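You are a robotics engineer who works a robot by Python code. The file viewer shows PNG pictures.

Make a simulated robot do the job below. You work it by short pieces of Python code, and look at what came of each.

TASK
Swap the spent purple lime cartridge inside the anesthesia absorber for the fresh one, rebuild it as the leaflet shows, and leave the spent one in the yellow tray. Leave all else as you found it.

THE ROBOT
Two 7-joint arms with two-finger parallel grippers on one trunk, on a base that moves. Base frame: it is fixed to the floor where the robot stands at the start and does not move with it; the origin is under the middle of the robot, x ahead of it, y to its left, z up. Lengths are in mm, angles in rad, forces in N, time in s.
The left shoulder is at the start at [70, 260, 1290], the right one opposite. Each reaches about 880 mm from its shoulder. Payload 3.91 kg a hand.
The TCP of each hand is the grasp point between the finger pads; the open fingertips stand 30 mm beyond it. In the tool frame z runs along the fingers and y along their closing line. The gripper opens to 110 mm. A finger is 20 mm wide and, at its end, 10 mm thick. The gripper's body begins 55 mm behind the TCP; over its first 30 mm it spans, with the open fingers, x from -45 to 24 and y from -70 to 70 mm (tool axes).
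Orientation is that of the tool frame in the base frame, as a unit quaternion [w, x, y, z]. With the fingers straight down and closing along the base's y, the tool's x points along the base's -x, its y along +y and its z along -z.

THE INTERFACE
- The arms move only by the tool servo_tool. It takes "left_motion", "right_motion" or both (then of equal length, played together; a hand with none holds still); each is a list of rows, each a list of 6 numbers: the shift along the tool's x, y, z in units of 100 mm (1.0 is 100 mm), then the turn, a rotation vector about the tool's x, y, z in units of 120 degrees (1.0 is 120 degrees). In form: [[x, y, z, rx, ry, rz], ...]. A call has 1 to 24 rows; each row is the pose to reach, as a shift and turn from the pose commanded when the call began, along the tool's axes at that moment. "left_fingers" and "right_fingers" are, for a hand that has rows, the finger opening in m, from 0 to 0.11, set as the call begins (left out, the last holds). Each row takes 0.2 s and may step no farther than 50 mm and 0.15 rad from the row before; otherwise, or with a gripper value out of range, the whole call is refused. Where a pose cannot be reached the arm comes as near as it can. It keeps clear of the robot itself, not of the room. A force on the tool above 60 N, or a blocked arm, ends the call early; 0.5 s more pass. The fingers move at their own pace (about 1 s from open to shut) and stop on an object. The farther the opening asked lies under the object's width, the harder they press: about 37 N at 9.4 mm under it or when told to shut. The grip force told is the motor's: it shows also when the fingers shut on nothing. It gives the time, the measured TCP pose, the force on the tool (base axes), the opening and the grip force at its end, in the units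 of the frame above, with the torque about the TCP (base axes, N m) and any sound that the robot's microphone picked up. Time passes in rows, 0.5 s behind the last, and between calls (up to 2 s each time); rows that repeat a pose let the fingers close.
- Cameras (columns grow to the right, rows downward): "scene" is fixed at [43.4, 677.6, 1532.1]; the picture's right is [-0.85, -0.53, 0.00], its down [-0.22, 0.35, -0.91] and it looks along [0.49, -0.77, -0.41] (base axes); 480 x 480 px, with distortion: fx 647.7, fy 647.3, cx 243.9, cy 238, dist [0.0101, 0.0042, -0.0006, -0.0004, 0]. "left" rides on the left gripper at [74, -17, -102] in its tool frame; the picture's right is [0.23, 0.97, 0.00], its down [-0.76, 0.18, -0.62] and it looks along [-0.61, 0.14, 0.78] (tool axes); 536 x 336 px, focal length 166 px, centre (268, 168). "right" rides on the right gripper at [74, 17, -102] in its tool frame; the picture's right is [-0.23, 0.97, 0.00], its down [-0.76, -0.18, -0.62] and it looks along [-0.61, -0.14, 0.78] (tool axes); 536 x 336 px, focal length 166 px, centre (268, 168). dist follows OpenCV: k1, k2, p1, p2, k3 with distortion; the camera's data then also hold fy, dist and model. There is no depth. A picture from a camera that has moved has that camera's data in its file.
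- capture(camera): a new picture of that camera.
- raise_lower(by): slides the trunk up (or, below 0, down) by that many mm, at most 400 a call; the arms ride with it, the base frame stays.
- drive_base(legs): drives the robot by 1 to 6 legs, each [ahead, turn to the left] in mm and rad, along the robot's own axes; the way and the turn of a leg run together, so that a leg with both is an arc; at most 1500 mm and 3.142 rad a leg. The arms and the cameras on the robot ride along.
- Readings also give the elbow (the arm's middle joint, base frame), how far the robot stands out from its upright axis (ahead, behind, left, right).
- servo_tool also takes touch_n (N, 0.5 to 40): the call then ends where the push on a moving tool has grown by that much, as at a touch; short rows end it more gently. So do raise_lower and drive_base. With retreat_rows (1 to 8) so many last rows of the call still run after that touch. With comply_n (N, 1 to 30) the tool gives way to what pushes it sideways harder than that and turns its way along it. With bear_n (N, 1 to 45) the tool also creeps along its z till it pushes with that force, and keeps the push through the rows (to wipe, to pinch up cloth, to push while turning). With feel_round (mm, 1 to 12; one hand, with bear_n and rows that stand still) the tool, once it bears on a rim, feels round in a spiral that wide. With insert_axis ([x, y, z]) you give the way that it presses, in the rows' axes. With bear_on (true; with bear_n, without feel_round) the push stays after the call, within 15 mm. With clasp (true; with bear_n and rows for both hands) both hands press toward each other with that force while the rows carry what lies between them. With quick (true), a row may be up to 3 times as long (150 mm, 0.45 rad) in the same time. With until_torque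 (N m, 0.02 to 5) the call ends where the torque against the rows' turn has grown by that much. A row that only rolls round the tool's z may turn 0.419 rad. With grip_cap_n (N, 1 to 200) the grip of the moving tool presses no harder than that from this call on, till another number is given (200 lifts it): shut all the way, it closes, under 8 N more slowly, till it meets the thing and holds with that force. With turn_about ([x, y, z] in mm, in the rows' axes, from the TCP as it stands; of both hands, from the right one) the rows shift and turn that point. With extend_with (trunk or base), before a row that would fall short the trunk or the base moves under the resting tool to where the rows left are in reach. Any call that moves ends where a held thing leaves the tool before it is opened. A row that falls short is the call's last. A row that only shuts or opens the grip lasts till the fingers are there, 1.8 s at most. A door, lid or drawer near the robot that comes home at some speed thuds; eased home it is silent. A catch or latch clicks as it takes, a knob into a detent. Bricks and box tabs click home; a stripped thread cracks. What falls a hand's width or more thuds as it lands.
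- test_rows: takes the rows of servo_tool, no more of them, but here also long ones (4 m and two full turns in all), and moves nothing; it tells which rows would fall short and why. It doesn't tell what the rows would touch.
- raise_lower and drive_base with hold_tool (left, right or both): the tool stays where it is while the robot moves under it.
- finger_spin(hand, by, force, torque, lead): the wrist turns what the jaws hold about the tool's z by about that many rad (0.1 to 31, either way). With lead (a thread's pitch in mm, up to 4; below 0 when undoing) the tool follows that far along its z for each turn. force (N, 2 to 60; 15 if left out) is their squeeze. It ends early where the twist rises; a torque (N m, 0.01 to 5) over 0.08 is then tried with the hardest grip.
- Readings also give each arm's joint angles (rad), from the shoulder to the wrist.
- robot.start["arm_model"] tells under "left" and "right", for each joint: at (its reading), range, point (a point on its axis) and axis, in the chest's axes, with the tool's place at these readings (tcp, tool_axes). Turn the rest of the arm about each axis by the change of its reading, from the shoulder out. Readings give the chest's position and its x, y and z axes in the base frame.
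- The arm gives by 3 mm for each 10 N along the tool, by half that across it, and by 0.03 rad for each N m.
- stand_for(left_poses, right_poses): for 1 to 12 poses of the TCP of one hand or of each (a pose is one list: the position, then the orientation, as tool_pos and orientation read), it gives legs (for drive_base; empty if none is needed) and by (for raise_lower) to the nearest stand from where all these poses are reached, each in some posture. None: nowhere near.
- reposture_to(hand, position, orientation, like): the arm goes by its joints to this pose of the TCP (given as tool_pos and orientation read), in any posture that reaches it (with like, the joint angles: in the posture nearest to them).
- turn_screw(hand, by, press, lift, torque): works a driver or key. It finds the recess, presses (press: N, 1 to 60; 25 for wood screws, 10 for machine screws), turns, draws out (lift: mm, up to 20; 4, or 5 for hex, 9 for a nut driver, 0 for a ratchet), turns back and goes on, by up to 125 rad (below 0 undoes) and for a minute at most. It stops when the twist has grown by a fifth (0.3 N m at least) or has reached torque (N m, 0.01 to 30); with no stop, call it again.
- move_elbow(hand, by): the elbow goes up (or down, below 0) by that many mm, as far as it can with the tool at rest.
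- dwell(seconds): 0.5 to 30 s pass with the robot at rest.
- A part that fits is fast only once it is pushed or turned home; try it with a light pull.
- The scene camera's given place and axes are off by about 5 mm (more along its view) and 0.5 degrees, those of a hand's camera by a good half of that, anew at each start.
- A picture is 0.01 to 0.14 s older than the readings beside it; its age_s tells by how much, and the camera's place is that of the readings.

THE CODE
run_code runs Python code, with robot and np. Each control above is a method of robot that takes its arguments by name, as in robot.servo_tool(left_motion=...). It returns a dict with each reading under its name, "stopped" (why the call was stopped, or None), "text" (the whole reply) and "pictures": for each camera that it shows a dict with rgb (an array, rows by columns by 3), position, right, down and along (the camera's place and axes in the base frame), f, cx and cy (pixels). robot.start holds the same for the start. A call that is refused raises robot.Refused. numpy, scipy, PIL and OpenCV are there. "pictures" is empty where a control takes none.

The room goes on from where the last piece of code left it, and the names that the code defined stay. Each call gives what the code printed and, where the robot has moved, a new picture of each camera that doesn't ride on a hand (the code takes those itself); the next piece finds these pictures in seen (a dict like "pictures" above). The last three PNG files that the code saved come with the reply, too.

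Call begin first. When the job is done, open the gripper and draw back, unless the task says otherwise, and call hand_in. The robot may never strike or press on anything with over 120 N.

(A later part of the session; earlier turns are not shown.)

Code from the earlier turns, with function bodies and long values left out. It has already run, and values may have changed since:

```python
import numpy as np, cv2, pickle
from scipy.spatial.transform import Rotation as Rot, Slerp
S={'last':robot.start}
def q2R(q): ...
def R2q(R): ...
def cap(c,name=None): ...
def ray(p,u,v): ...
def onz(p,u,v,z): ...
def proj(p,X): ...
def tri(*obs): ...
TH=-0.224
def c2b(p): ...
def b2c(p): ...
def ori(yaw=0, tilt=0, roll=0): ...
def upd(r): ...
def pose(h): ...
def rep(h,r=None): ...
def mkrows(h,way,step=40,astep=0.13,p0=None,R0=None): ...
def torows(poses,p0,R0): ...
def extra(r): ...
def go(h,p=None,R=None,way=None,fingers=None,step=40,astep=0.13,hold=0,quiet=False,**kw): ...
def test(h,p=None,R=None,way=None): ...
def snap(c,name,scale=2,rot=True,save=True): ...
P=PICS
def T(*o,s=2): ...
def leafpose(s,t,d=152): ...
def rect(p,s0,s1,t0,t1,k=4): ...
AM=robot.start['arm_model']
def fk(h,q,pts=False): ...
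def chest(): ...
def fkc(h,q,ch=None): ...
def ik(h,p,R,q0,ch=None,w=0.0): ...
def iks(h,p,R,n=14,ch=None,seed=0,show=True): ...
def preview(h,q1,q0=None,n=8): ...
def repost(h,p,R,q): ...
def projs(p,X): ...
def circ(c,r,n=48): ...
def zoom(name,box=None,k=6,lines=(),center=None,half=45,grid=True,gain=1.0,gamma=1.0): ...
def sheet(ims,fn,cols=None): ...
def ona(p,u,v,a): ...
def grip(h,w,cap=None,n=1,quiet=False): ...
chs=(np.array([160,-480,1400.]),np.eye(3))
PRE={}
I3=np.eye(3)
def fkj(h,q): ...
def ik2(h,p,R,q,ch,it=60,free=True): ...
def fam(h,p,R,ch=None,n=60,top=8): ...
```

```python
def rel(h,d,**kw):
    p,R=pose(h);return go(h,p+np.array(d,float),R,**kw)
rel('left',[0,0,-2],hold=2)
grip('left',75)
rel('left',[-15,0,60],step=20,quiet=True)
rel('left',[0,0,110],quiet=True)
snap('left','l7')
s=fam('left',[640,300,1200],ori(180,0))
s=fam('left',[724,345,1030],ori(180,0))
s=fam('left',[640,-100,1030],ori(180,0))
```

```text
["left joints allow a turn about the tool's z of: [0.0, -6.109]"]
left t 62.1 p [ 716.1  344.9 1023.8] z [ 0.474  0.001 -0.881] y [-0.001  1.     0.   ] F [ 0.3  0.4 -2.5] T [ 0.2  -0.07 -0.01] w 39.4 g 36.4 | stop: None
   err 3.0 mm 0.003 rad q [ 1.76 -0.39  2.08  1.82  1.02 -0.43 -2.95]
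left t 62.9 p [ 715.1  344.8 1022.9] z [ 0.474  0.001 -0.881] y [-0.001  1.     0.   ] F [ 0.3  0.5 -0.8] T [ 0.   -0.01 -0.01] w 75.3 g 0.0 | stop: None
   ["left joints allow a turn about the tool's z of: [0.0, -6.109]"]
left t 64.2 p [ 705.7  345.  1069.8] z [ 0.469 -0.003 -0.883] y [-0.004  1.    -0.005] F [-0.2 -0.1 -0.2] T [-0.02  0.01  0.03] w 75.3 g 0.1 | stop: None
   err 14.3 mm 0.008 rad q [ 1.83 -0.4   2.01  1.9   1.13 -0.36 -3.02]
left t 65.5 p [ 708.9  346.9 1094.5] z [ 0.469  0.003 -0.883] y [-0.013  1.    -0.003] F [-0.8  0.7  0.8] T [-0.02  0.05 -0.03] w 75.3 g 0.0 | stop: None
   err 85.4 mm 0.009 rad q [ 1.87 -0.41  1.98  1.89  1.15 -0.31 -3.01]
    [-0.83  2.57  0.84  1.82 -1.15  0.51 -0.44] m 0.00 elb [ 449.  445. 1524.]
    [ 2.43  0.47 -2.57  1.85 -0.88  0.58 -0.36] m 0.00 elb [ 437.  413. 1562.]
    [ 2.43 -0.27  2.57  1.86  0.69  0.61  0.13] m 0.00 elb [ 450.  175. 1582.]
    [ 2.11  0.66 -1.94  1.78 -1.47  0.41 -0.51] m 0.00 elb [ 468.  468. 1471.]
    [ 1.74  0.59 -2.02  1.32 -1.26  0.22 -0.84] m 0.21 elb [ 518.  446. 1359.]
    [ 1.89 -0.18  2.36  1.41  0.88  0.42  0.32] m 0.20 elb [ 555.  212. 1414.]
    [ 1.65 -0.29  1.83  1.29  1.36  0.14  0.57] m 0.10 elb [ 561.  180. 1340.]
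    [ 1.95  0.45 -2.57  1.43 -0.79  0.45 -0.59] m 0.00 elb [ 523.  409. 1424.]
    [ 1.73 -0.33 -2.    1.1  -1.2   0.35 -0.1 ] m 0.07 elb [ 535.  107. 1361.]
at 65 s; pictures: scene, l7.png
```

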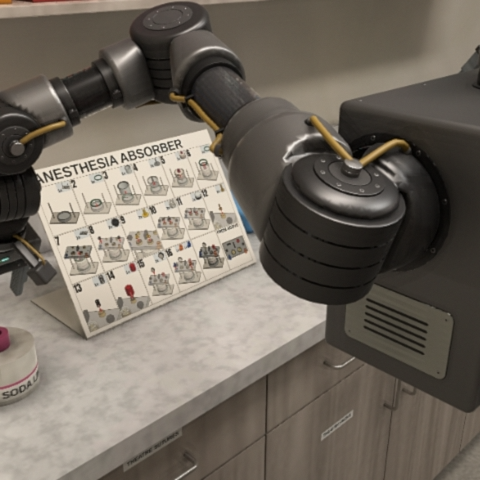

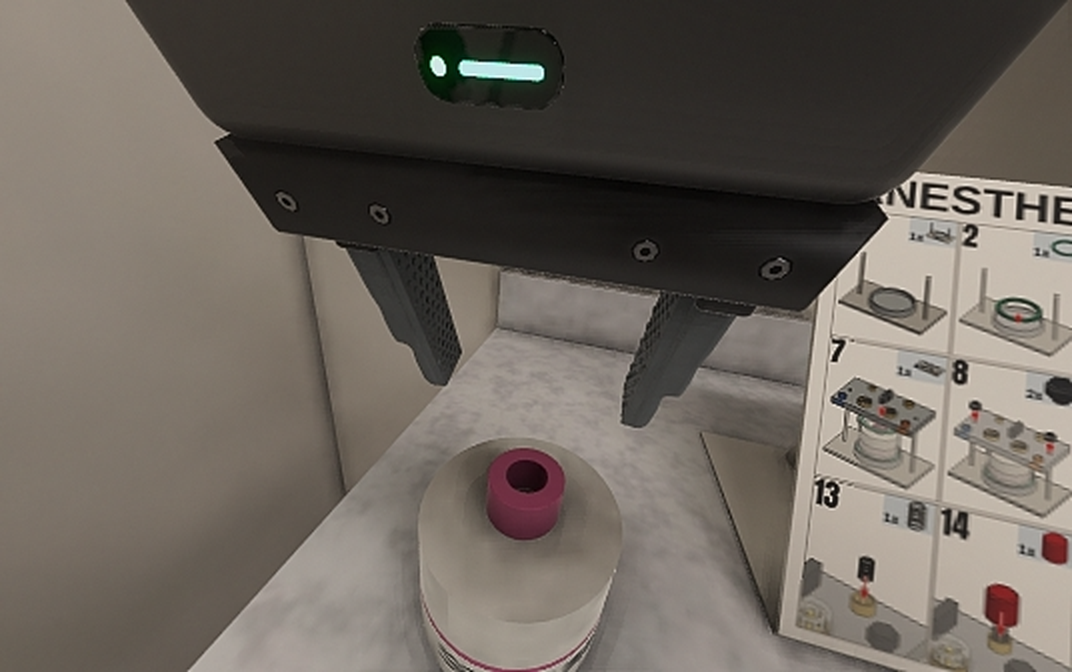

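```python
r=upd(robot.raise_lower(by=95));print(r['chest position'],r['trunk travel left (down, up)'])
r=upd(robot.drive_base(legs=[[-130,0]]));print(r['robot x, y, heading'],r['stopped']);rep('left')
s=fam('left',[560,280,1190],ori(180,0))
```

```text
[116.4, -27.7, 1415.0] [-924.0, 16.0]
[-11.9, 1.2, -0.22] None
left t 68.6 p [ 581.7  348.7 1187.4] z [ 0.467  0.004 -0.884] y [-0.017  1.    -0.004] F [ 0.1 -0.4 -1.2] T [0.01 0.03 0.04] w 75.3 g 0.1 | stop: None
    [ 1.85  0.57 -1.92  1.6  -1.36  0.22 -0.56] m 0.10 elb [ 390.  442. 1495.]
    [ 2.14 -0.32  2.52  1.7   0.76  0.44  0.27] m 0.04 elb [ 389.  160. 1588.]
    [ 2.15  0.38 -2.57  1.69 -0.77  0.44 -0.35] m 0.00 elb [ 380.  386. 1588.]
at 69 s; pictures: scene
```

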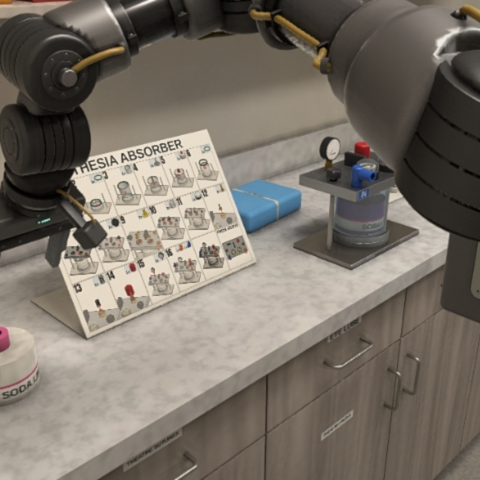

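```python
q,e,m,el=ik2('left',[560,200,1200],ori(180,0),[2.0,0.3,-2.2,1.6,-1.0,0.3,-0.4],chest());print(q,e,m,el)
try:
    repost('left',[560,200,1200],ori(180,0),q)
except robot.Refused as e: print('refused',e)
snap('left','l8');
```

```text
[ 2.014  0.343 -2.202  1.642 -1.07   0.379 -0.308] 5.1602991290123505e-05 0.3637873799151974 [ 404.332  364.112 1554.014]
refused it found no way there; nothing moved
at 69 s; pictures: scene, l8.png
```

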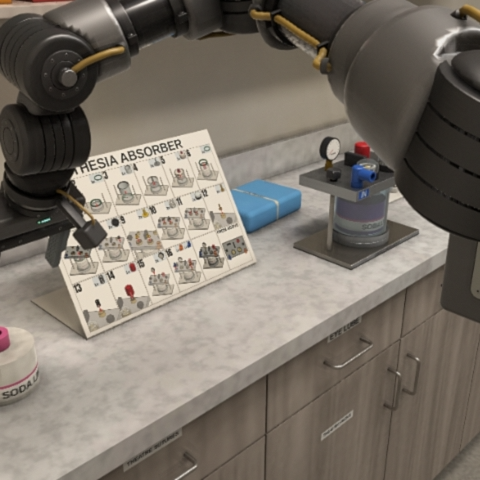

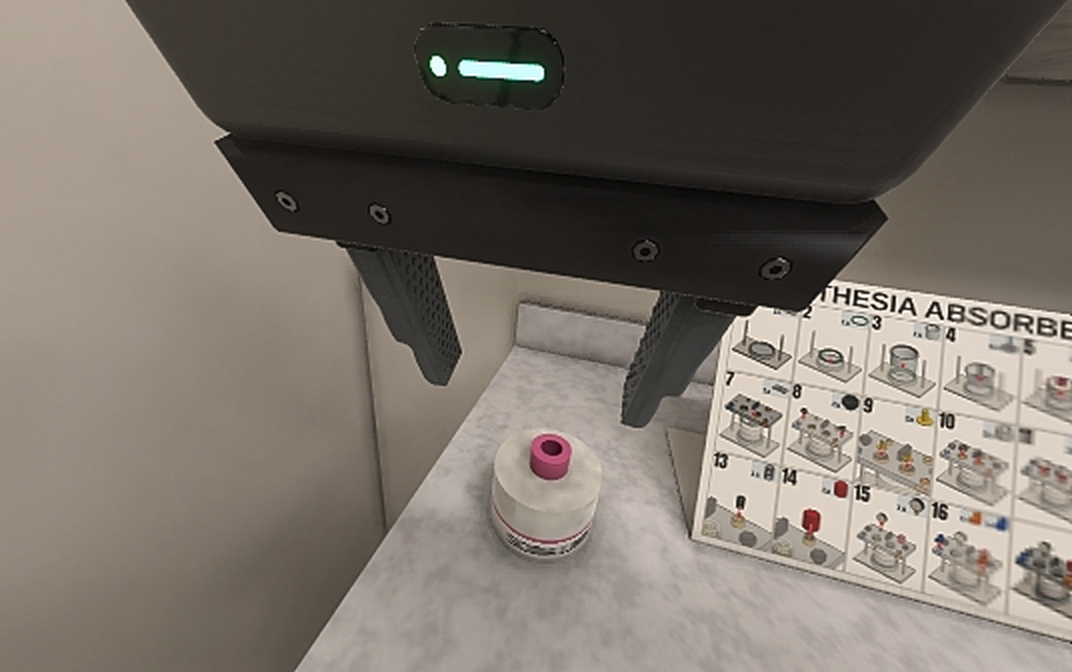

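```python
s=fam('left',[690,380,1230],ori(0,65))
q,e,m,el=ik2('left',[690,380,1230],ori(0,65),[0.6,0.2,0,1.6,0,-1.2,0],chest());print(q,e,m,el)
preview('left',q)
try:
    repost('left',[690,380,1230],ori(0,65),q)
except robot.Refused as e: print('refused',e)
```

```text
[ 0.71  0.78 -0.42  1.77 -0.7  -0.87  1.34] m 0.74 elb [ 269.  517. 1222.]
    [ 1.18  1.01 -1.23  1.79 -0.45 -0.76  1.71] m 0.72 elb [ 278.  566. 1338.]
    [ 1.54  1.02 -1.77  1.8  -0.31 -0.72  1.88] m 0.72 elb [ 290.  567. 1401.]
    [ 0.59  0.37  0.15  1.76 -0.89 -1.05  0.88] m 0.58 elb [ 286.  403. 1140.]
    [ 0.78 -0.29  0.8   1.8  -0.29 -1.33 -0.56] m 0.11 elb [ 340.  173. 1166.]
    [ 1.81 -0.32  2.09  1.76  0.84 -0.98 -2.86] m 0.08 elb [ 427.  166. 1486.]
    [-1.09  2.38  0.47  1.8   0.02 -0.69  2.26] m 0.07 elb [ 331.  510. 1523.]
    [ 1.99  0.84 -2.51  1.8  -0.06 -0.69  2.18] m 0.06 elb [ 321.  530. 1499.]
[ 0.698 -0.136  0.693  1.775 -0.688 -1.286 -0.017] 6.83126171781958e-06 0.26541730696242427 [ 326.238  228.663 1140.215]
  tcp [ 583.  349. 1188.] z [ 0.47  0.   -0.88] wrist [ 494.  349. 1355.] elb [ 413.  136. 1509.]
  tcp [ 582.  481. 1192.] z [ 0.51  0.37 -0.77] wrist [ 485.  410. 1339.] elb [ 428.  151. 1456.]
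  tcp [ 580.  576. 1236.] z [ 0.56  0.63 -0.54] wrist [ 474.  458. 1339.] elb [ 434.  166. 1400.]
  tcp [ 593.  620. 1296.] z [ 0.65  0.71 -0.28] wrist [ 470.  486. 1350.] elb [ 431.  181. 1344.]
  tcp [ 624.  609. 1344.] z [ 0.78  0.62 -0.09] wrist [ 476.  490. 1362.] elb [ 418.  194. 1288.]
  tcp [ 663.  551. 1354.] z [ 0.91  0.42 -0.05] wrist [ 491.  472. 1365.] elb [ 396.  206. 1235.]
  tcp [ 692.  467. 1314.] z [ 0.97  0.18 -0.18] wrist [ 508.  433. 1349.] elb [ 365.  218. 1185.]
  tcp [ 690.  380. 1230.] z [ 0.91 -0.   -0.42] wrist [ 518.  380. 1310.] elb [ 326.  229. 1140.]
left t 74.7 p [ 690.2  379.2 1228.8] z [ 0.907  0.002 -0.42 ] y [-0.001  1.     0.002] F [ 0.9 -0.8 -0.5] T [-0.04  0.03 -0.01] w 75.3 g 0.1 | stop: None
  q [ 0.84  0.88 -0.68  1.76 -0.61 -0.81  1.47] []
at 75 s; pictures: scene
```

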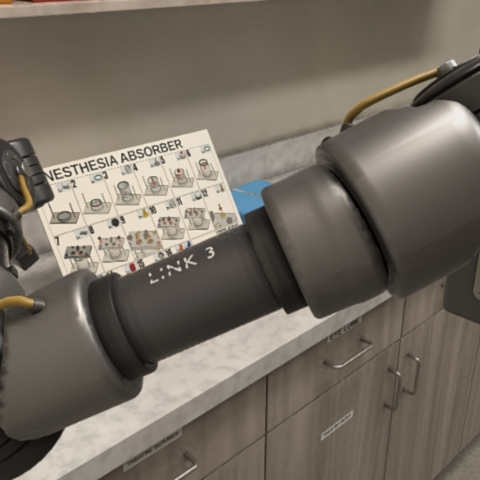

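```python
q,e,m,el=ik2('left',[590,260,1200],ori(180,0),[2.0,0.3,-2.2,1.6,-1.0,0.3,-0.4],chest());print(q,e,m,el)
preview('left',q)
try:
    repost('left',[590,260,1200],ori(180,0),q)
except robot.Refused as e: print('refused',e)
snap('left','l8');
```

```text
[ 2.012  0.391 -2.292  1.484 -1.062  0.449 -0.511] 1.1913550243283504e-05 0.27348895516056615 [ 394.371  382.649 1548.202]
  tcp [ 690.  380. 1229.] z [ 0.91 -0.   -0.42] wrist [ 518.  380. 1309.] elb [ 268.  539. 1261.]
  tcp [ 696.  282. 1214.] z [ 0.84 -0.24 -0.48] wrist [ 536.  328. 1305.] elb [ 307.  517. 1281.]
  tcp [ 682.  204. 1197.] z [ 0.71 -0.42 -0.57] wrist [ 548.  283. 1305.] elb [ 341.  495. 1311.]
  tcp [ 658.  154. 1178.] z [ 0.54 -0.5  -0.68] wrist [ 556.  249. 1308.] elb [ 370.  471. 1348.]
  tcp [ 632.  139. 1162.] z [ 0.36 -0.47 -0.8 ] wrist [ 563.  229. 1314.] elb [ 390.  448. 1393.]
  tcp [ 612.  156. 1155.] z [ 0.21 -0.36 -0.91] wrist [ 571.  225. 1328.] elb [ 402.  426. 1442.]
  tcp [ 599.  200. 1166.] z [ 0.09 -0.19 -0.98] wrist [ 581.  236. 1351.] elb [ 403.  404. 1494.]
  tcp [ 590.  260. 1200.] z [-0. -0. -1.] wrist [ 590.  260. 1390.] elb [ 394.  383. 1548.]
left t 77.8 p [ 589.6  259.6 1201.7] z [-0.     0.004 -1.   ] y [-0.002 -1.    -0.004] F [ 0.4 -0.6  0.1] T [-0.04 -0.01  0.  ] w 75.3 g 0.0 | stop: None
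  q [ 1.99  0.4  -2.24  1.47 -1.12  0.43 -0.54] []
at 78 s; pictures: scene, l8.png
```

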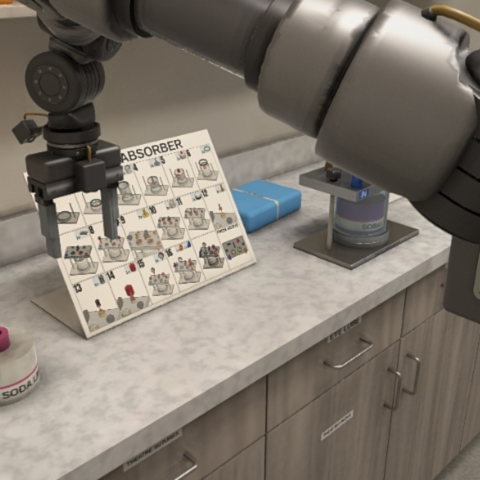

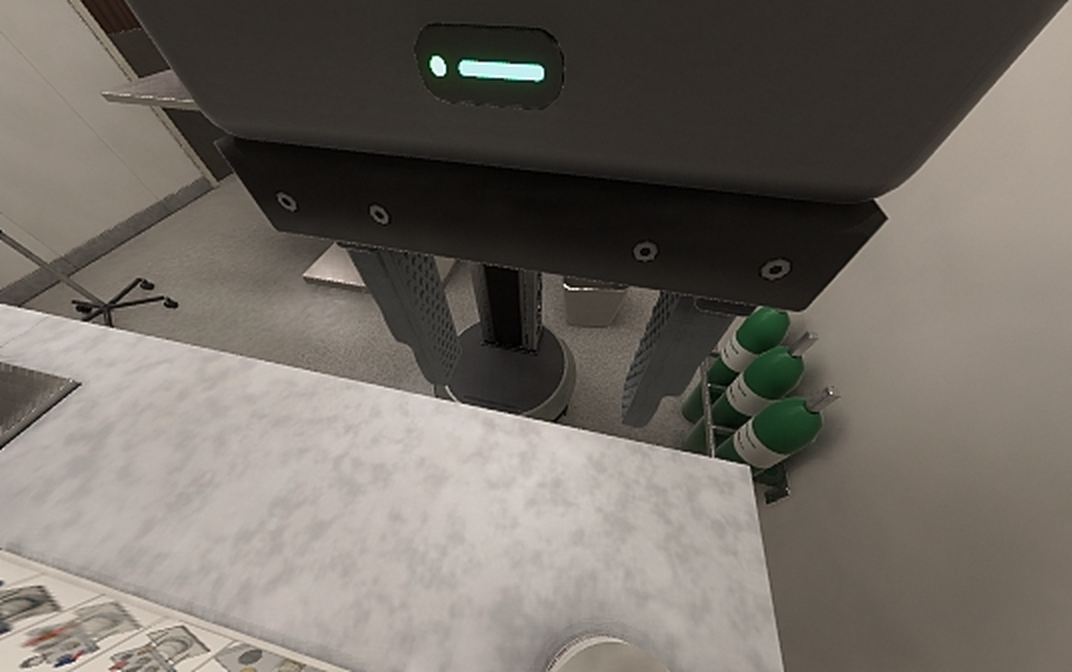

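```python
p=P['l8']
for n,u,v,z in [('bin',567,324,0),('bin',612,324,0),('table',304,278,50),('table',365,288,50),('iv',170,303,0),('iv',110,320,0),('cyl',700,420,0)]:print(n,onz(p,u/2,v/2,z))
go('left',[560,200,1230],ori(200,25),quiet=True)
snap('left','l9');
```

```text
bin [-462.334  182.475    0.   ]
bin [-515.402  408.506    0.   ]
table [ -417.345 -1297.313    50.   ]
table [-422.498 -924.362   50.   ]
iv [ -119.331 -1932.496     0.   ]
iv [   51.271 -2124.335     0.   ]
cyl [-68.199 812.272   0.   ]
at 79 s; pictures: scene, l9.png
```

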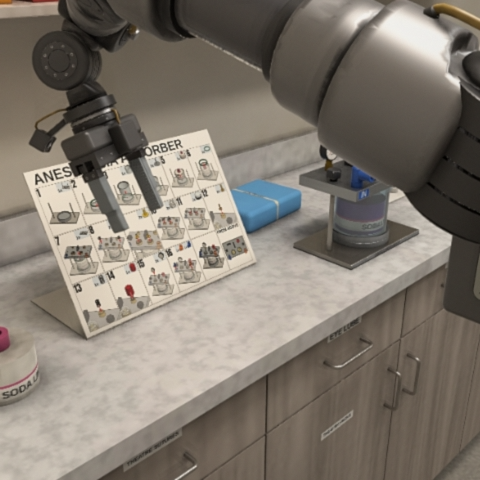

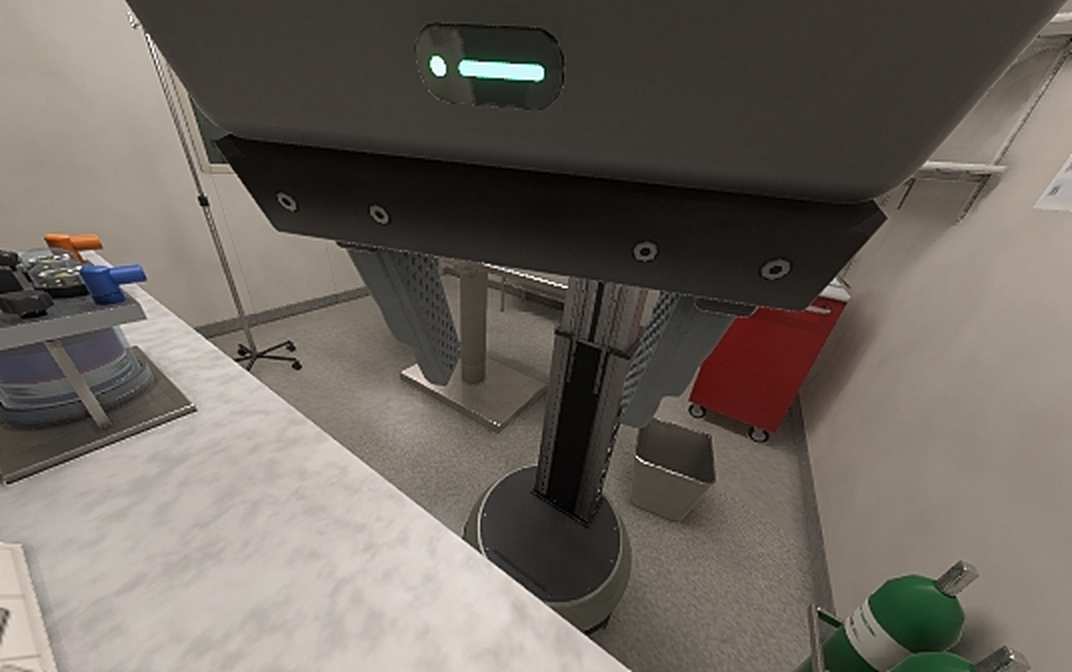

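```python
def bestm(h,p,R,ch):
    best=-1
    for q0 in ([2.0,0.1,-2.2,1.6,-1.0,0.3,0],[1.8,0.1,-2.0,1.4,-1.2,0.2,0],[1.9,0.3,-2.0,2.0,-1.1,0.0,0],[1.6,0.3,-2.1,1.4,-1.1,0.0,0],[1.6,0.5,-2.1,1.0,-1.1,0.0,0]):
        q,e,m,el=ik2(h,p,R,q0,ch,it=30)
        if e<0.003:best=max(best,m)
    return round(best,2)
poses=[('left',[675,-380,1120]),('left',[680,-489,1130]),('left',[680,-489,1210]),('left',[620,-170,960]),('right',[675,-600,1120]),('right',[675,-489,1080]),('right',[675,-430,1080]),('right',[675,-489,1220]),('right',[620,-730,1020]),('right',[640,-860,945]),('right',[900,-900,1030])]
for a in [80,130,180]:
    for z in [1200,1300,1400]:
        print(a,z,[float(bestm(h,p,ori(180,0),(np.array([a,-470.,z]),np.eye(3)))) for h,p in poses])
```

```text
80 1200 [0.32, 0.09, -1.0, 0.3, 0.3, 0.25, 0.08, 0.05, 0.25, 0.31, -1.0]
80 1300 [0.33, 0.16, 0.11, 0.4, 0.31, 0.28, 0.12, 0.23, 0.36, 0.35, -1.0]
80 1400 [0.34, 0.17, 0.17, 0.38, 0.34, 0.28, 0.1, 0.27, 0.42, 0.3, -1.0]
130 1200 [0.35, 0.22, 0.13, 0.29, 0.35, 0.35, 0.21, 0.24, 0.3, 0.29, -1.0]
130 1300 [0.41, 0.25, 0.23, 0.39, 0.38, 0.34, 0.22, 0.34, 0.35, 0.37, -1.0]
130 1400 [0.34, 0.27, 0.27, 0.39, 0.35, 0.35, 0.21, 0.35, 0.42, 0.32, -1.0]
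180 1200 [0.35, 0.3, 0.25, 0.27, 0.35, 0.38, 0.26, 0.24, 0.32, 0.25, -1.0]
180 1300 [0.43, 0.3, 0.31, 0.37, 0.44, 0.39, 0.27, 0.34, 0.33, 0.37, -1.0]
180 1400 [0.39, 0.3, 0.3, 0.39, 0.36, 0.36, 0.26, 0.4, 0.41, 0.32, -1.0]
at 79 s; pictures: none, as the robot has not moved
```

```python
go('left',[580,345,1180],ori(180,0),quiet=True)
r=upd(robot.drive_base(legs=[[150,0]]));print(r['robot x, y, heading'],r['stopped']);rep('left')
r=upd(robot.raise_lower(by=-60))
go('left',[723,345,1085],ori(180,0))
snap('left','l10')
FC=np.array([723,345,1013.5])
L=[circ(FC,20),circ(FC,10),circ(FC-[0,0,22],20),circ(FC-[0,0,22],53)]
zoom('l10',center=FC-[0,0,20],lines=L,half=70,k=6).save('a.png')
```

```text
[133.3, -30.4, -0.217] None
left t 82.7 p [ 731.   347.3 1178.7] z [-0.004 -0.004 -1.   ] y [ 0.004 -1.     0.004] F [ 0.7  0.2 -0.2] T [ 0.01  0.01 -0.03] w 75.3 g 0.1 | stop: None
   ["left joints allow a turn about the tool's z of: [2.443, -3.84]"]
left t 84.8 p [ 722.2  345.4 1083.7] z [-0.002 -0.002 -1.   ] y [ 0.004 -1.     0.002] F [-0.3  0.  -0.1] T [0.02 0.01 0.  ] w 75.3 g 0.0 | stop: None
   err 1.6 mm 0.005 rad q [ 1.86  0.6  -2.18  1.48 -1.15  0.28 -0.71]
at 85 s; pictures: scene, l10.png, a.png
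```

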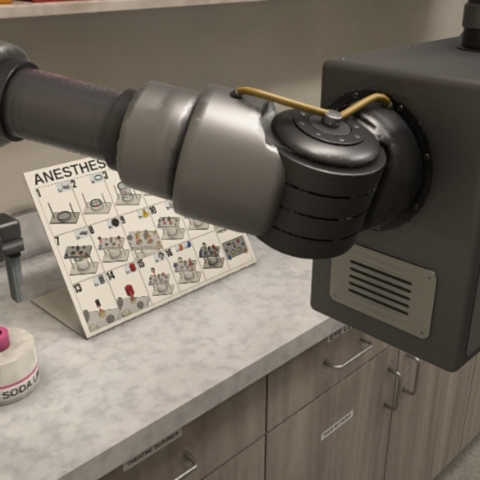

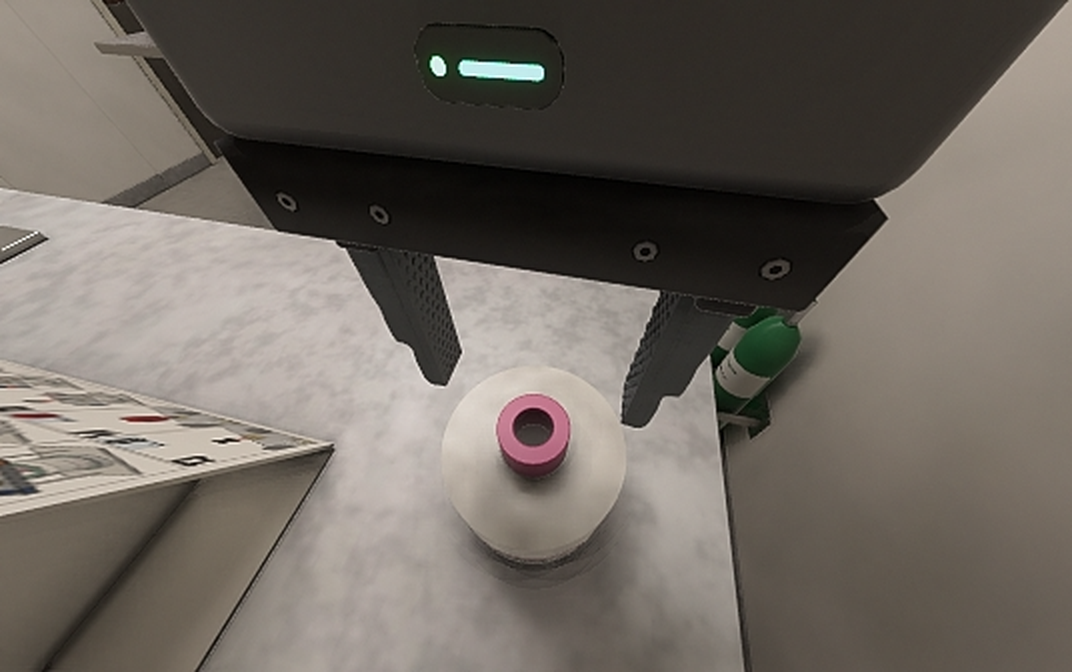

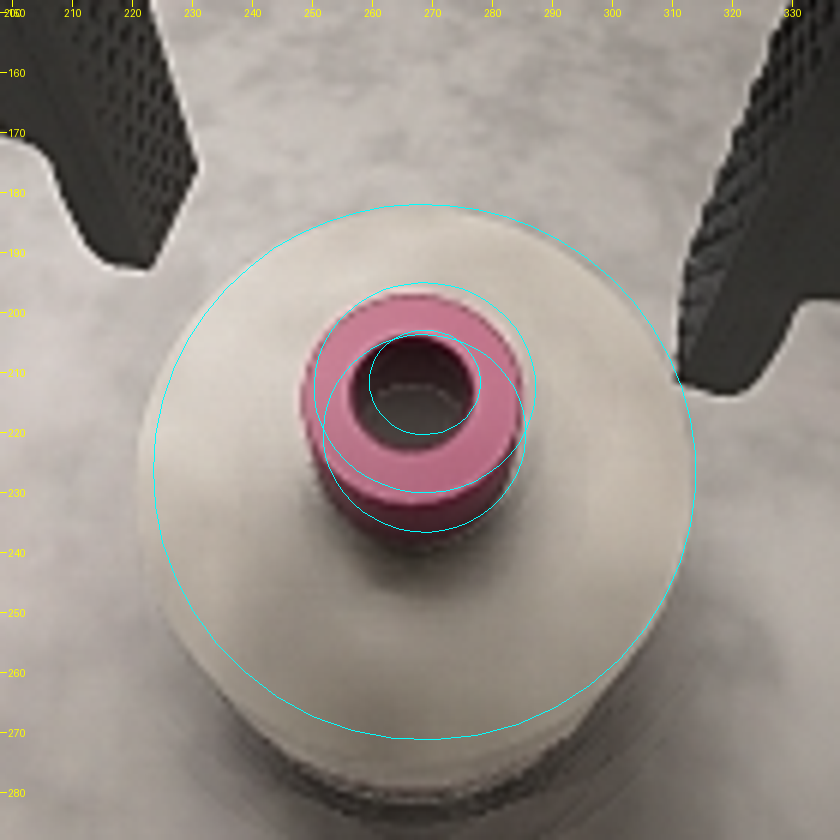

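```python
c=onz(P['l10'],266.4,214,1013.5);print(c)
go('left',[c[0],c[1],1040],ori(180,0),quiet=True)
go('left',[c[0],c[1],1025],ori(180,0),touch_n=3,step=8)
grip('left',0)
snap('left','l11')
rel('left',[0,0,40],step=15,hold=2)
go('left',way=[([680,300,1150],None),([600,180,1250],None)],step=30)
r=upd(robot.raise_lower(by=S['last']['trunk travel left (down, up)'][1]-10));rep('left');rep('right')
print(r['stands out'],b2c(r['left_elbow']),b2c(r['right_elbow']),r['robot x, y, heading'])
```

```text
[ 726.439  343.141 1013.5  ]
   ["left joints allow a turn about the tool's z of: [2.443, -3.84]"]
left t 86.7 p [ 725.3  343.2 1026.2] z [-0.     0.004 -1.   ] y [ 0.006 -1.    -0.004] F [ 0.5 -0.3  0.8] T [-0.01 -0.01 -0.01] w 75.3 g 0.1 | stop: None
   err 1.7 mm 0.007 rad q [ 1.75  0.58 -2.19  1.42 -1.08  0.22 -0.72]
left t 87.9 p [ 725.5  343.4 1026. ] z [-0.     0.004 -1.   ] y [ 0.006 -1.    -0.004] F [0.2 0.8 0. ] T [ 0.08 -0.03  0.02] w 39.4 g 36.4 | stop: None
   ["left joints allow a turn about the tool's z of: [2.443, -3.84]"]
   ["left joints allow a turn about the tool's z of: [2.443, -3.84]"]
left t 89.7 p [ 725.6  343.2 1063.7] z [-0.     0.004 -1.   ] y [ 0.006 -1.    -0.004] F [ 0.   0.  -7.1] T [-0.01 -0.   -0.03] w 39.4 g 36.7 | stop: None
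   err 2.3 mm 0.000 rad q [ 1.82  0.6  -2.17  1.46 -1.14  0.25 -0.71]
   ["left joints allow a turn about the tool's z of: [2.967, -2.967]"]
left t 92.3 p [ 599.8  180.6 1253.7] z [-0.     0.004 -1.   ] y [ 0.006 -1.    -0.004] F [ 0.3  0.4 -5.8] T [ 0.   -0.01  0.  ] w 39.4 g 37.3 | stop: None
   err 3.8 mm 0.000 rad q [ 2.24  0.44 -1.96  2.03 -1.23  0.5  -0.01]
left t 93.7 p [ 599.5  180.4 1317. ] z [-0.     0.004 -1.   ] y [ 0.004 -1.    -0.004] F [ 0.3  0.2 -6.4] T [ 0.02 -0.04  0.  ] w 39.4 g 36.9 | stop: None
right t 93.7 p [ 454.5 -521.1 1429.9] z [ 0.625 -0.138 -0.768] y [0.218 0.976 0.002] F [0.6 0.9 0.2] T [ 0.06 -0.02  0.  ] w 110.1 g 0.0 | stop: None
[561.0, 284.0, 466.0, 628.0] [ 490.924  394.095 1635.4  ] [  54.658 -545.589 1615.8  ] [133.1, -30.3, -0.217]
at 94 s; pictures: scene, l11.png
```

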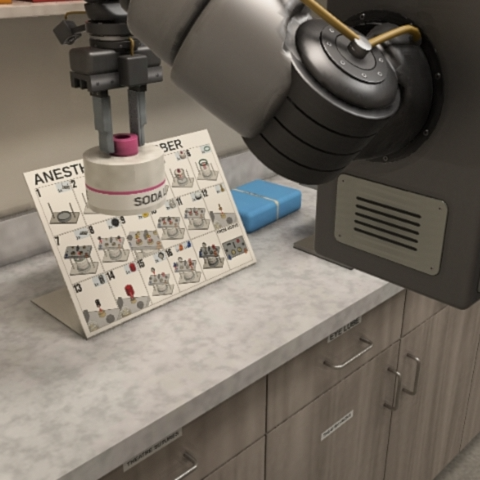

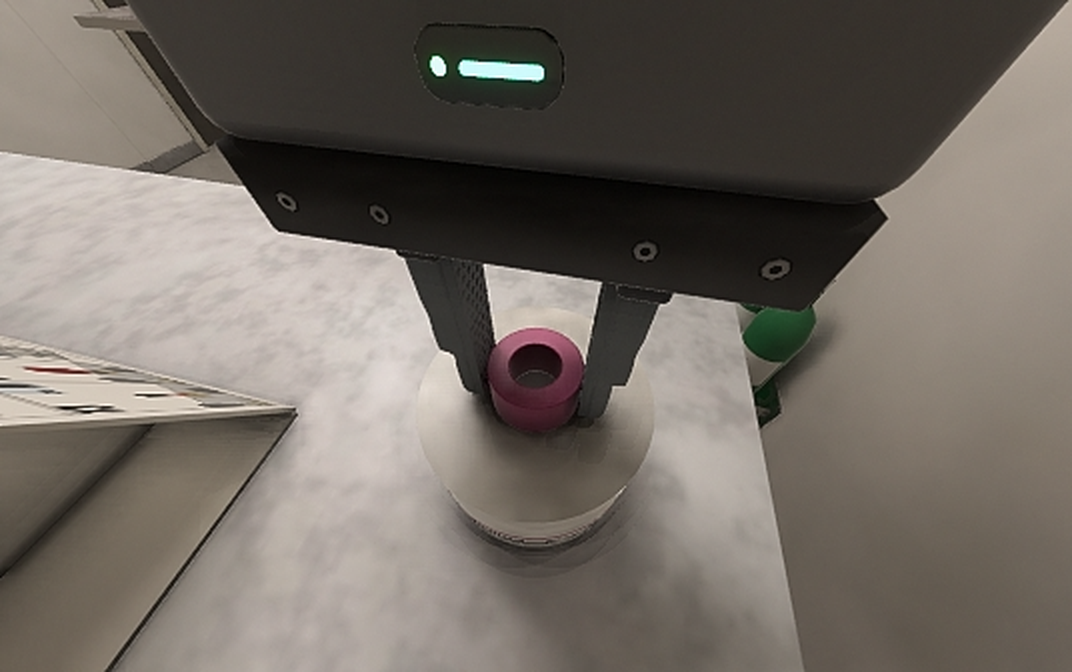

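```python
q,e,m,el=ik2('right',[600,-260,1320],ori(180,0),[2.2,0.4,-2.0,2.0,-1.2,0.5,0],chest());print(q,e,m,el)
preview('right',q)
try:
    r=repost('right',[600,-260,1320],ori(180,0),q);print(r['stands out'])
except robot.Refused as e: print('refused',e)
snap('right','r3');
```

```text
[ 2.308  0.625 -2.069  2.07  -1.261  0.493 -0.195] 7.472726125014991e-06 0.2055170922479661 [ 461.34  -457.758 1625.969]
  tcp [ 455. -520. 1430.] z [ 0.62 -0.14 -0.77] wrist [ 336. -494. 1576.] elb [  58. -545. 1617.]
  tcp [ 476. -506. 1371.] z [ 0.62  0.11 -0.78] wrist [ 360. -528. 1519.] elb [  86. -600. 1532.]
  tcp [ 513. -459. 1325.] z [ 0.54  0.35 -0.76] wrist [ 410. -526. 1470.] elb [ 149. -631. 1466.]
  tcp [ 547. -392. 1299.] z [ 0.4   0.53 -0.75] wrist [ 471. -492. 1442.] elb [ 235. -638. 1432.]
  tcp [ 570. -325. 1290.] z [ 0.22  0.58 -0.78] wrist [ 528. -435. 1438.] elb [ 324. -621. 1437.]
  tcp [ 581. -274. 1289.] z [ 0.07  0.5  -0.86] wrist [ 568. -369. 1453.] elb [ 401. -583. 1478.]
  tcp [ 589. -252. 1296.] z [-0.01  0.29 -0.96] wrist [ 591. -308. 1478.] elb [ 449. -527. 1546.]
  tcp [ 600. -260. 1320.] z [-0. -0. -1.] wrist [ 600. -260. 1510.] elb [ 461. -458. 1626.]
right t 97.4 p [ 600.2 -260.5 1320.5] z [-0.002  0.004 -1.   ] y [-0.002 -1.    -0.004] F [ 0.  -0.5  1. ] T [-0.01 -0.    0.  ] w 110.1 g 0.1 | stop: None
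  q [ 2.35  0.61 -2.14  2.07 -1.19  0.5  -0.18] []
[561.0, 284.0, 468.0, 532.0]
at 97 s; pictures: scene, r3.png
```

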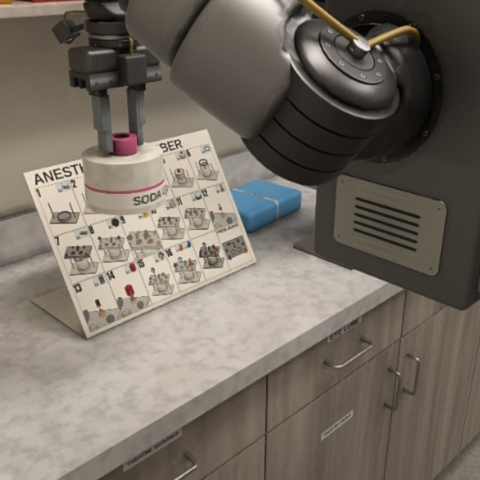

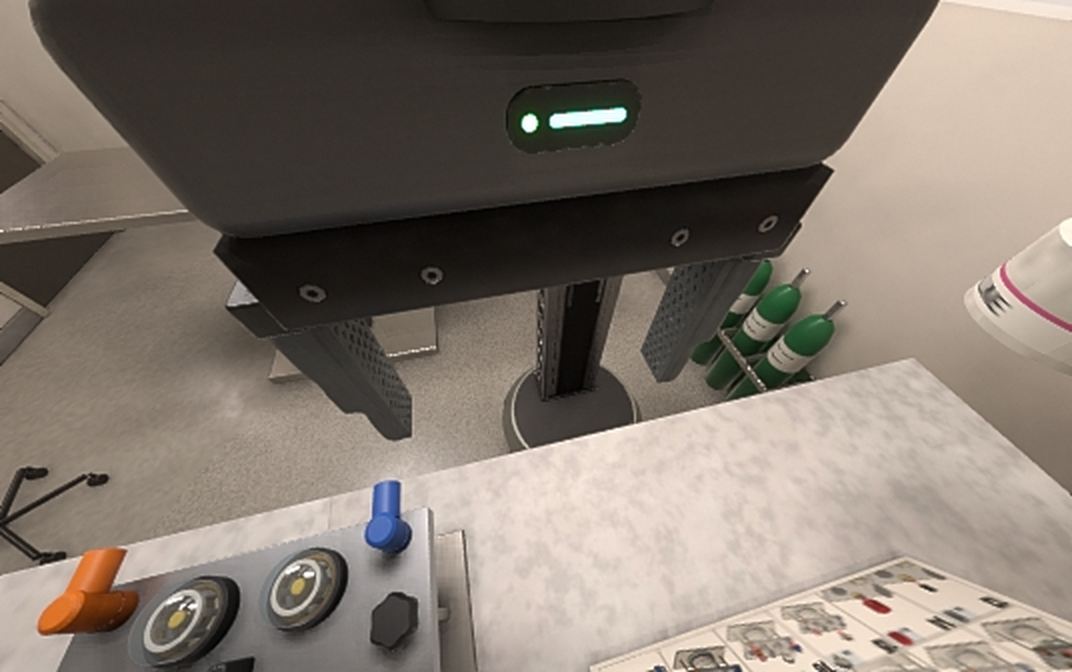

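```python
def base():
    x,y,h=S['last']['robot x, y, heading'];p=b2c([x,y,0]);return p[0],p[1],h-TH
a,b,h=base();print(a,b,h)
d=np.array([160-a,-470-b]);ang=np.arctan2(d[1],d[0])
r=upd(robot.drive_base(legs=[[0,float(ang-h)],[float(np.linalg.norm(d)),0]]));print(base(),r['stopped'],extra(r))
a,b,h=base()
r=upd(robot.drive_base(legs=[[0,float(-0.9-h)]]));print(base(),r['stopped'],extra(r));rep('left')
snap('left','l12');
```

```text
136.50530936619373 0.02269008027606701 0.007000000000000006
(np.float64(169.88792904639985), np.float64(-461.18444419161125), -1.502) None []
(np.float64(172.82025587335428), np.float64(-465.95219621745355), -0.911) None []
left t 106.7 p [ 593.6 -720.1 1318.8] z [ 0.004  0.005 -1.   ] y [-0.79  -0.613 -0.006] F [-0.2 -0.9 -7. ] T [0.03 0.01 0.04] w 39.4 g 36.4 | stop: None
at 107 s; pictures: scene, l12.png
```

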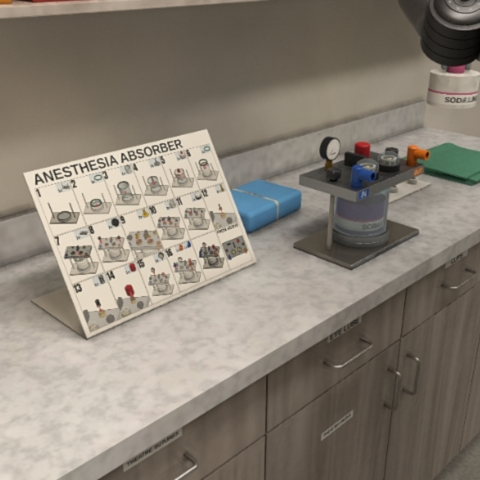

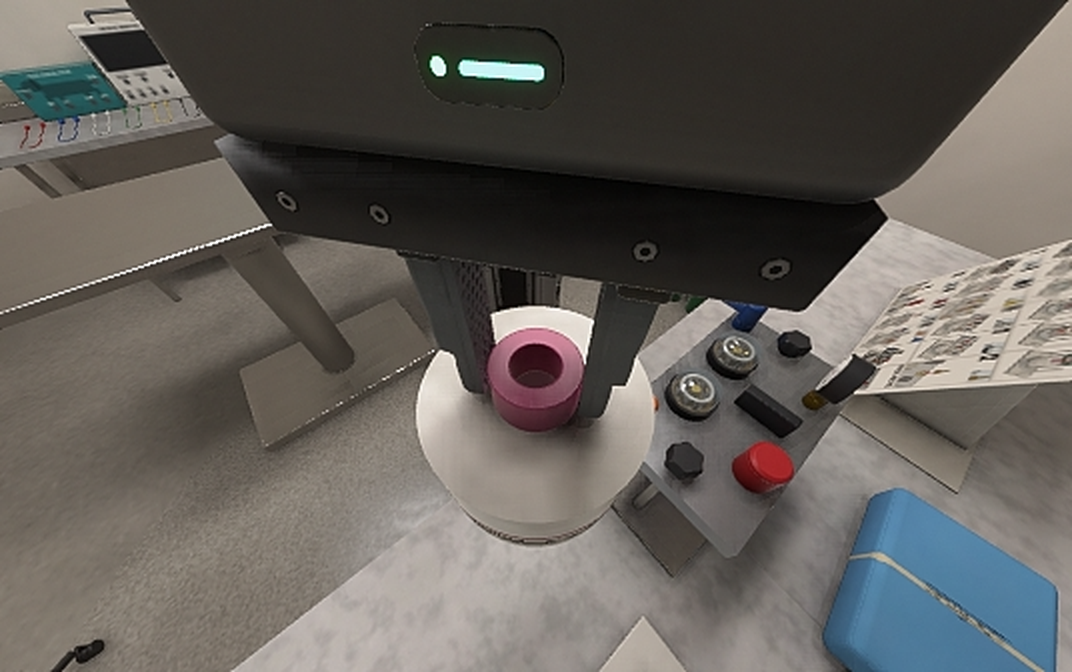

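```python
print(onz(P['l12'],645/2,617/2,915),onz(P['l12'],672/2,574/2,925))
p,R=pose('left');R=ori(180-52,0)
go('left',[620,-770,1290],R,quiet=True)
go('left',[620,-770,1050],R,step=30)
go('left',[620,-770,1018],R,touch_n=5,step=5)
```

```text
[ 747.731 -677.895  915.   ] [ 740.746 -622.78   925.   ]
   ["left joints allow a turn about the tool's z of: [2.967, -3.316]"]
left t 109.9 p [ 618.6 -769.  1048.5] z [-0.001  0.003 -1.   ] y [-0.788 -0.616 -0.001] F [ 0.4  0.2 -7.1] T [-0.01 -0.01  0.  ] w 39.4 g 36.6 | stop: None
   err 2.3 mm 0.003 rad q [ 1.68  0.3  -2.19  1.7  -0.98  0.04 -0.19]
   ["left joints allow a turn about the tool's z of: [2.793, -3.316]", "stopped in row 7 (left hand): the force on the tool changed by as much as was asked; the commanded pose now lies on the row's line, as far along as the tool got"]
left t 111.8 p [ 620.7 -771.1 1026.3] z [-0.002  0.005 -1.   ] y [-0.788 -0.616 -0.001] F [ 0.2 -0.4 -7.5] T [ 0.01  0.02 -0.02] w 39.4 g 36.9 | stop: stopped in row 7 (left hand): the force on the tool changed by as much as was asked; the commanded pose now lies on the row's line, as far along as the tool got
   err 8.4 mm 0.006 rad q [ 1.64  0.29 -2.2   1.65 -0.96  0.02 -0.22]
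at 112 s; pictures: scene
```

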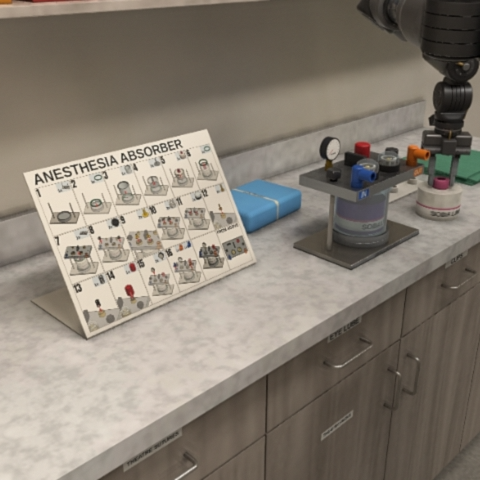

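```python
rel('left',[0,0,-2.5],hold=2)
grip('left',75)
rel('left',[0,0,60],step=20,quiet=True)
snap('left','l13',save=False)
go('left',[600,-740,1290],None,quiet=True)
a,b,h=base()
r=upd(robot.drive_base(legs=[[0,float(-h)]]));print(base(),r['stopped'],extra(r));rep('left');rep('right')
snap('right','r4');
```

```text
["left joints allow a turn about the tool's z of: [2.793, -3.316]"]
left t 112.5 p [ 618.6 -770.3 1026.7] z [ 0.001  0.004 -1.   ] y [-0.786 -0.618 -0.003] F [-1.3  0.4 -2.5] T [-0.07 -0.07  0.  ] w 39.4 g 36.2 | stop: None
   err 3.7 mm 0.005 rad q [ 1.64  0.29 -2.2   1.65 -0.96  0.02 -0.22]
left t 113.7 p [ 618.6 -770.2 1026.6] z [-0.001  0.004 -1.   ] y [-0.786 -0.618 -0.002] F [ 0.2  0.9 -0.8] T [-0.01  0.01 -0.01] w 75.1 g 0.1 | stop: None
   ["left joints allow a turn about the tool's z of: [2.793, -3.316]"]
(np.float64(170.04460190763993), np.float64(-464.1230584253192), -0.009000000000000008) None []
left t 119.5 p [ 654.8 -300.  1290.9] z [-0.002 -0.    -1.   ] y [-0.005 -1.     0.   ] F [-0.3  0.7 -0.3] T [0.02 0.01 0.  ] w 75.1 g 0.0 | stop: None
right t 119.5 p [ 629.7 -731.8 1318.8] z [ 0.002  0.002 -1.   ] y [-0.02  -1.    -0.002] F [0.  0.  0.1] T [ 0.02 -0.02  0.  ] w 110.1 g 0.0 | stop: None
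at 120 s; pictures: scene, r4.png
```

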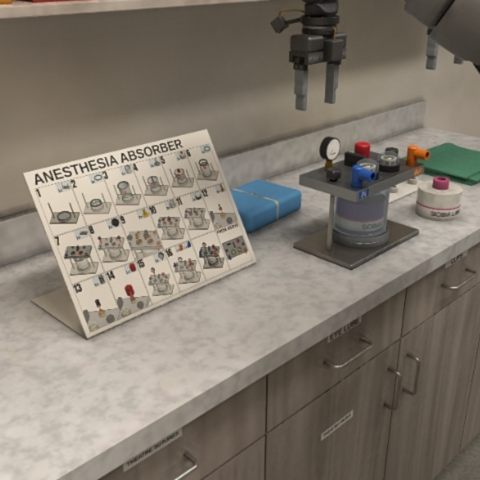

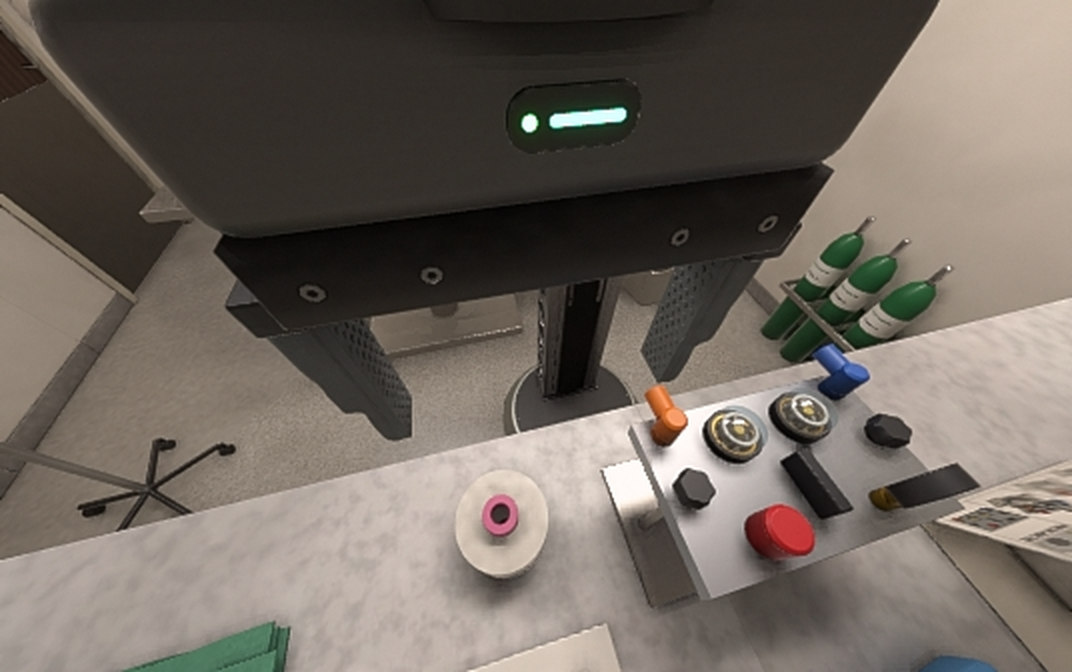

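```python
go('left',[620,-200,1290],ori(180,0),quiet=True,fingers=110)
r=upd(robot.raise_lower(by=-50))
go('right',[660,-590,1220],ori(180,0),quiet=True);snap('right','ra')
go('right',[660,-510,1220],ori(180,0),quiet=True);snap('right','rb')
go('right',[670,-560,1220],ori(90,0));snap('right','rc');
```

```text
["right joints allow a turn about the tool's z of: [1.396, -4.712]"]
right t 129.1 p [ 671.8 -563.3 1219.7] z [-0.003 -0.    -1.   ] y [-1.    -0.     0.003] F [-0.1 -0.2  0.3] T [ 0.02 -0.04 -0.01] w 110.1 g 0.1 | stop: None
   err 3.8 mm 0.003 rad q [ 2.05  0.21 -1.91  1.78 -1.24  0.41  1.54]
at 129 s; pictures: scene, ra.png, rb.png, rc.png
```

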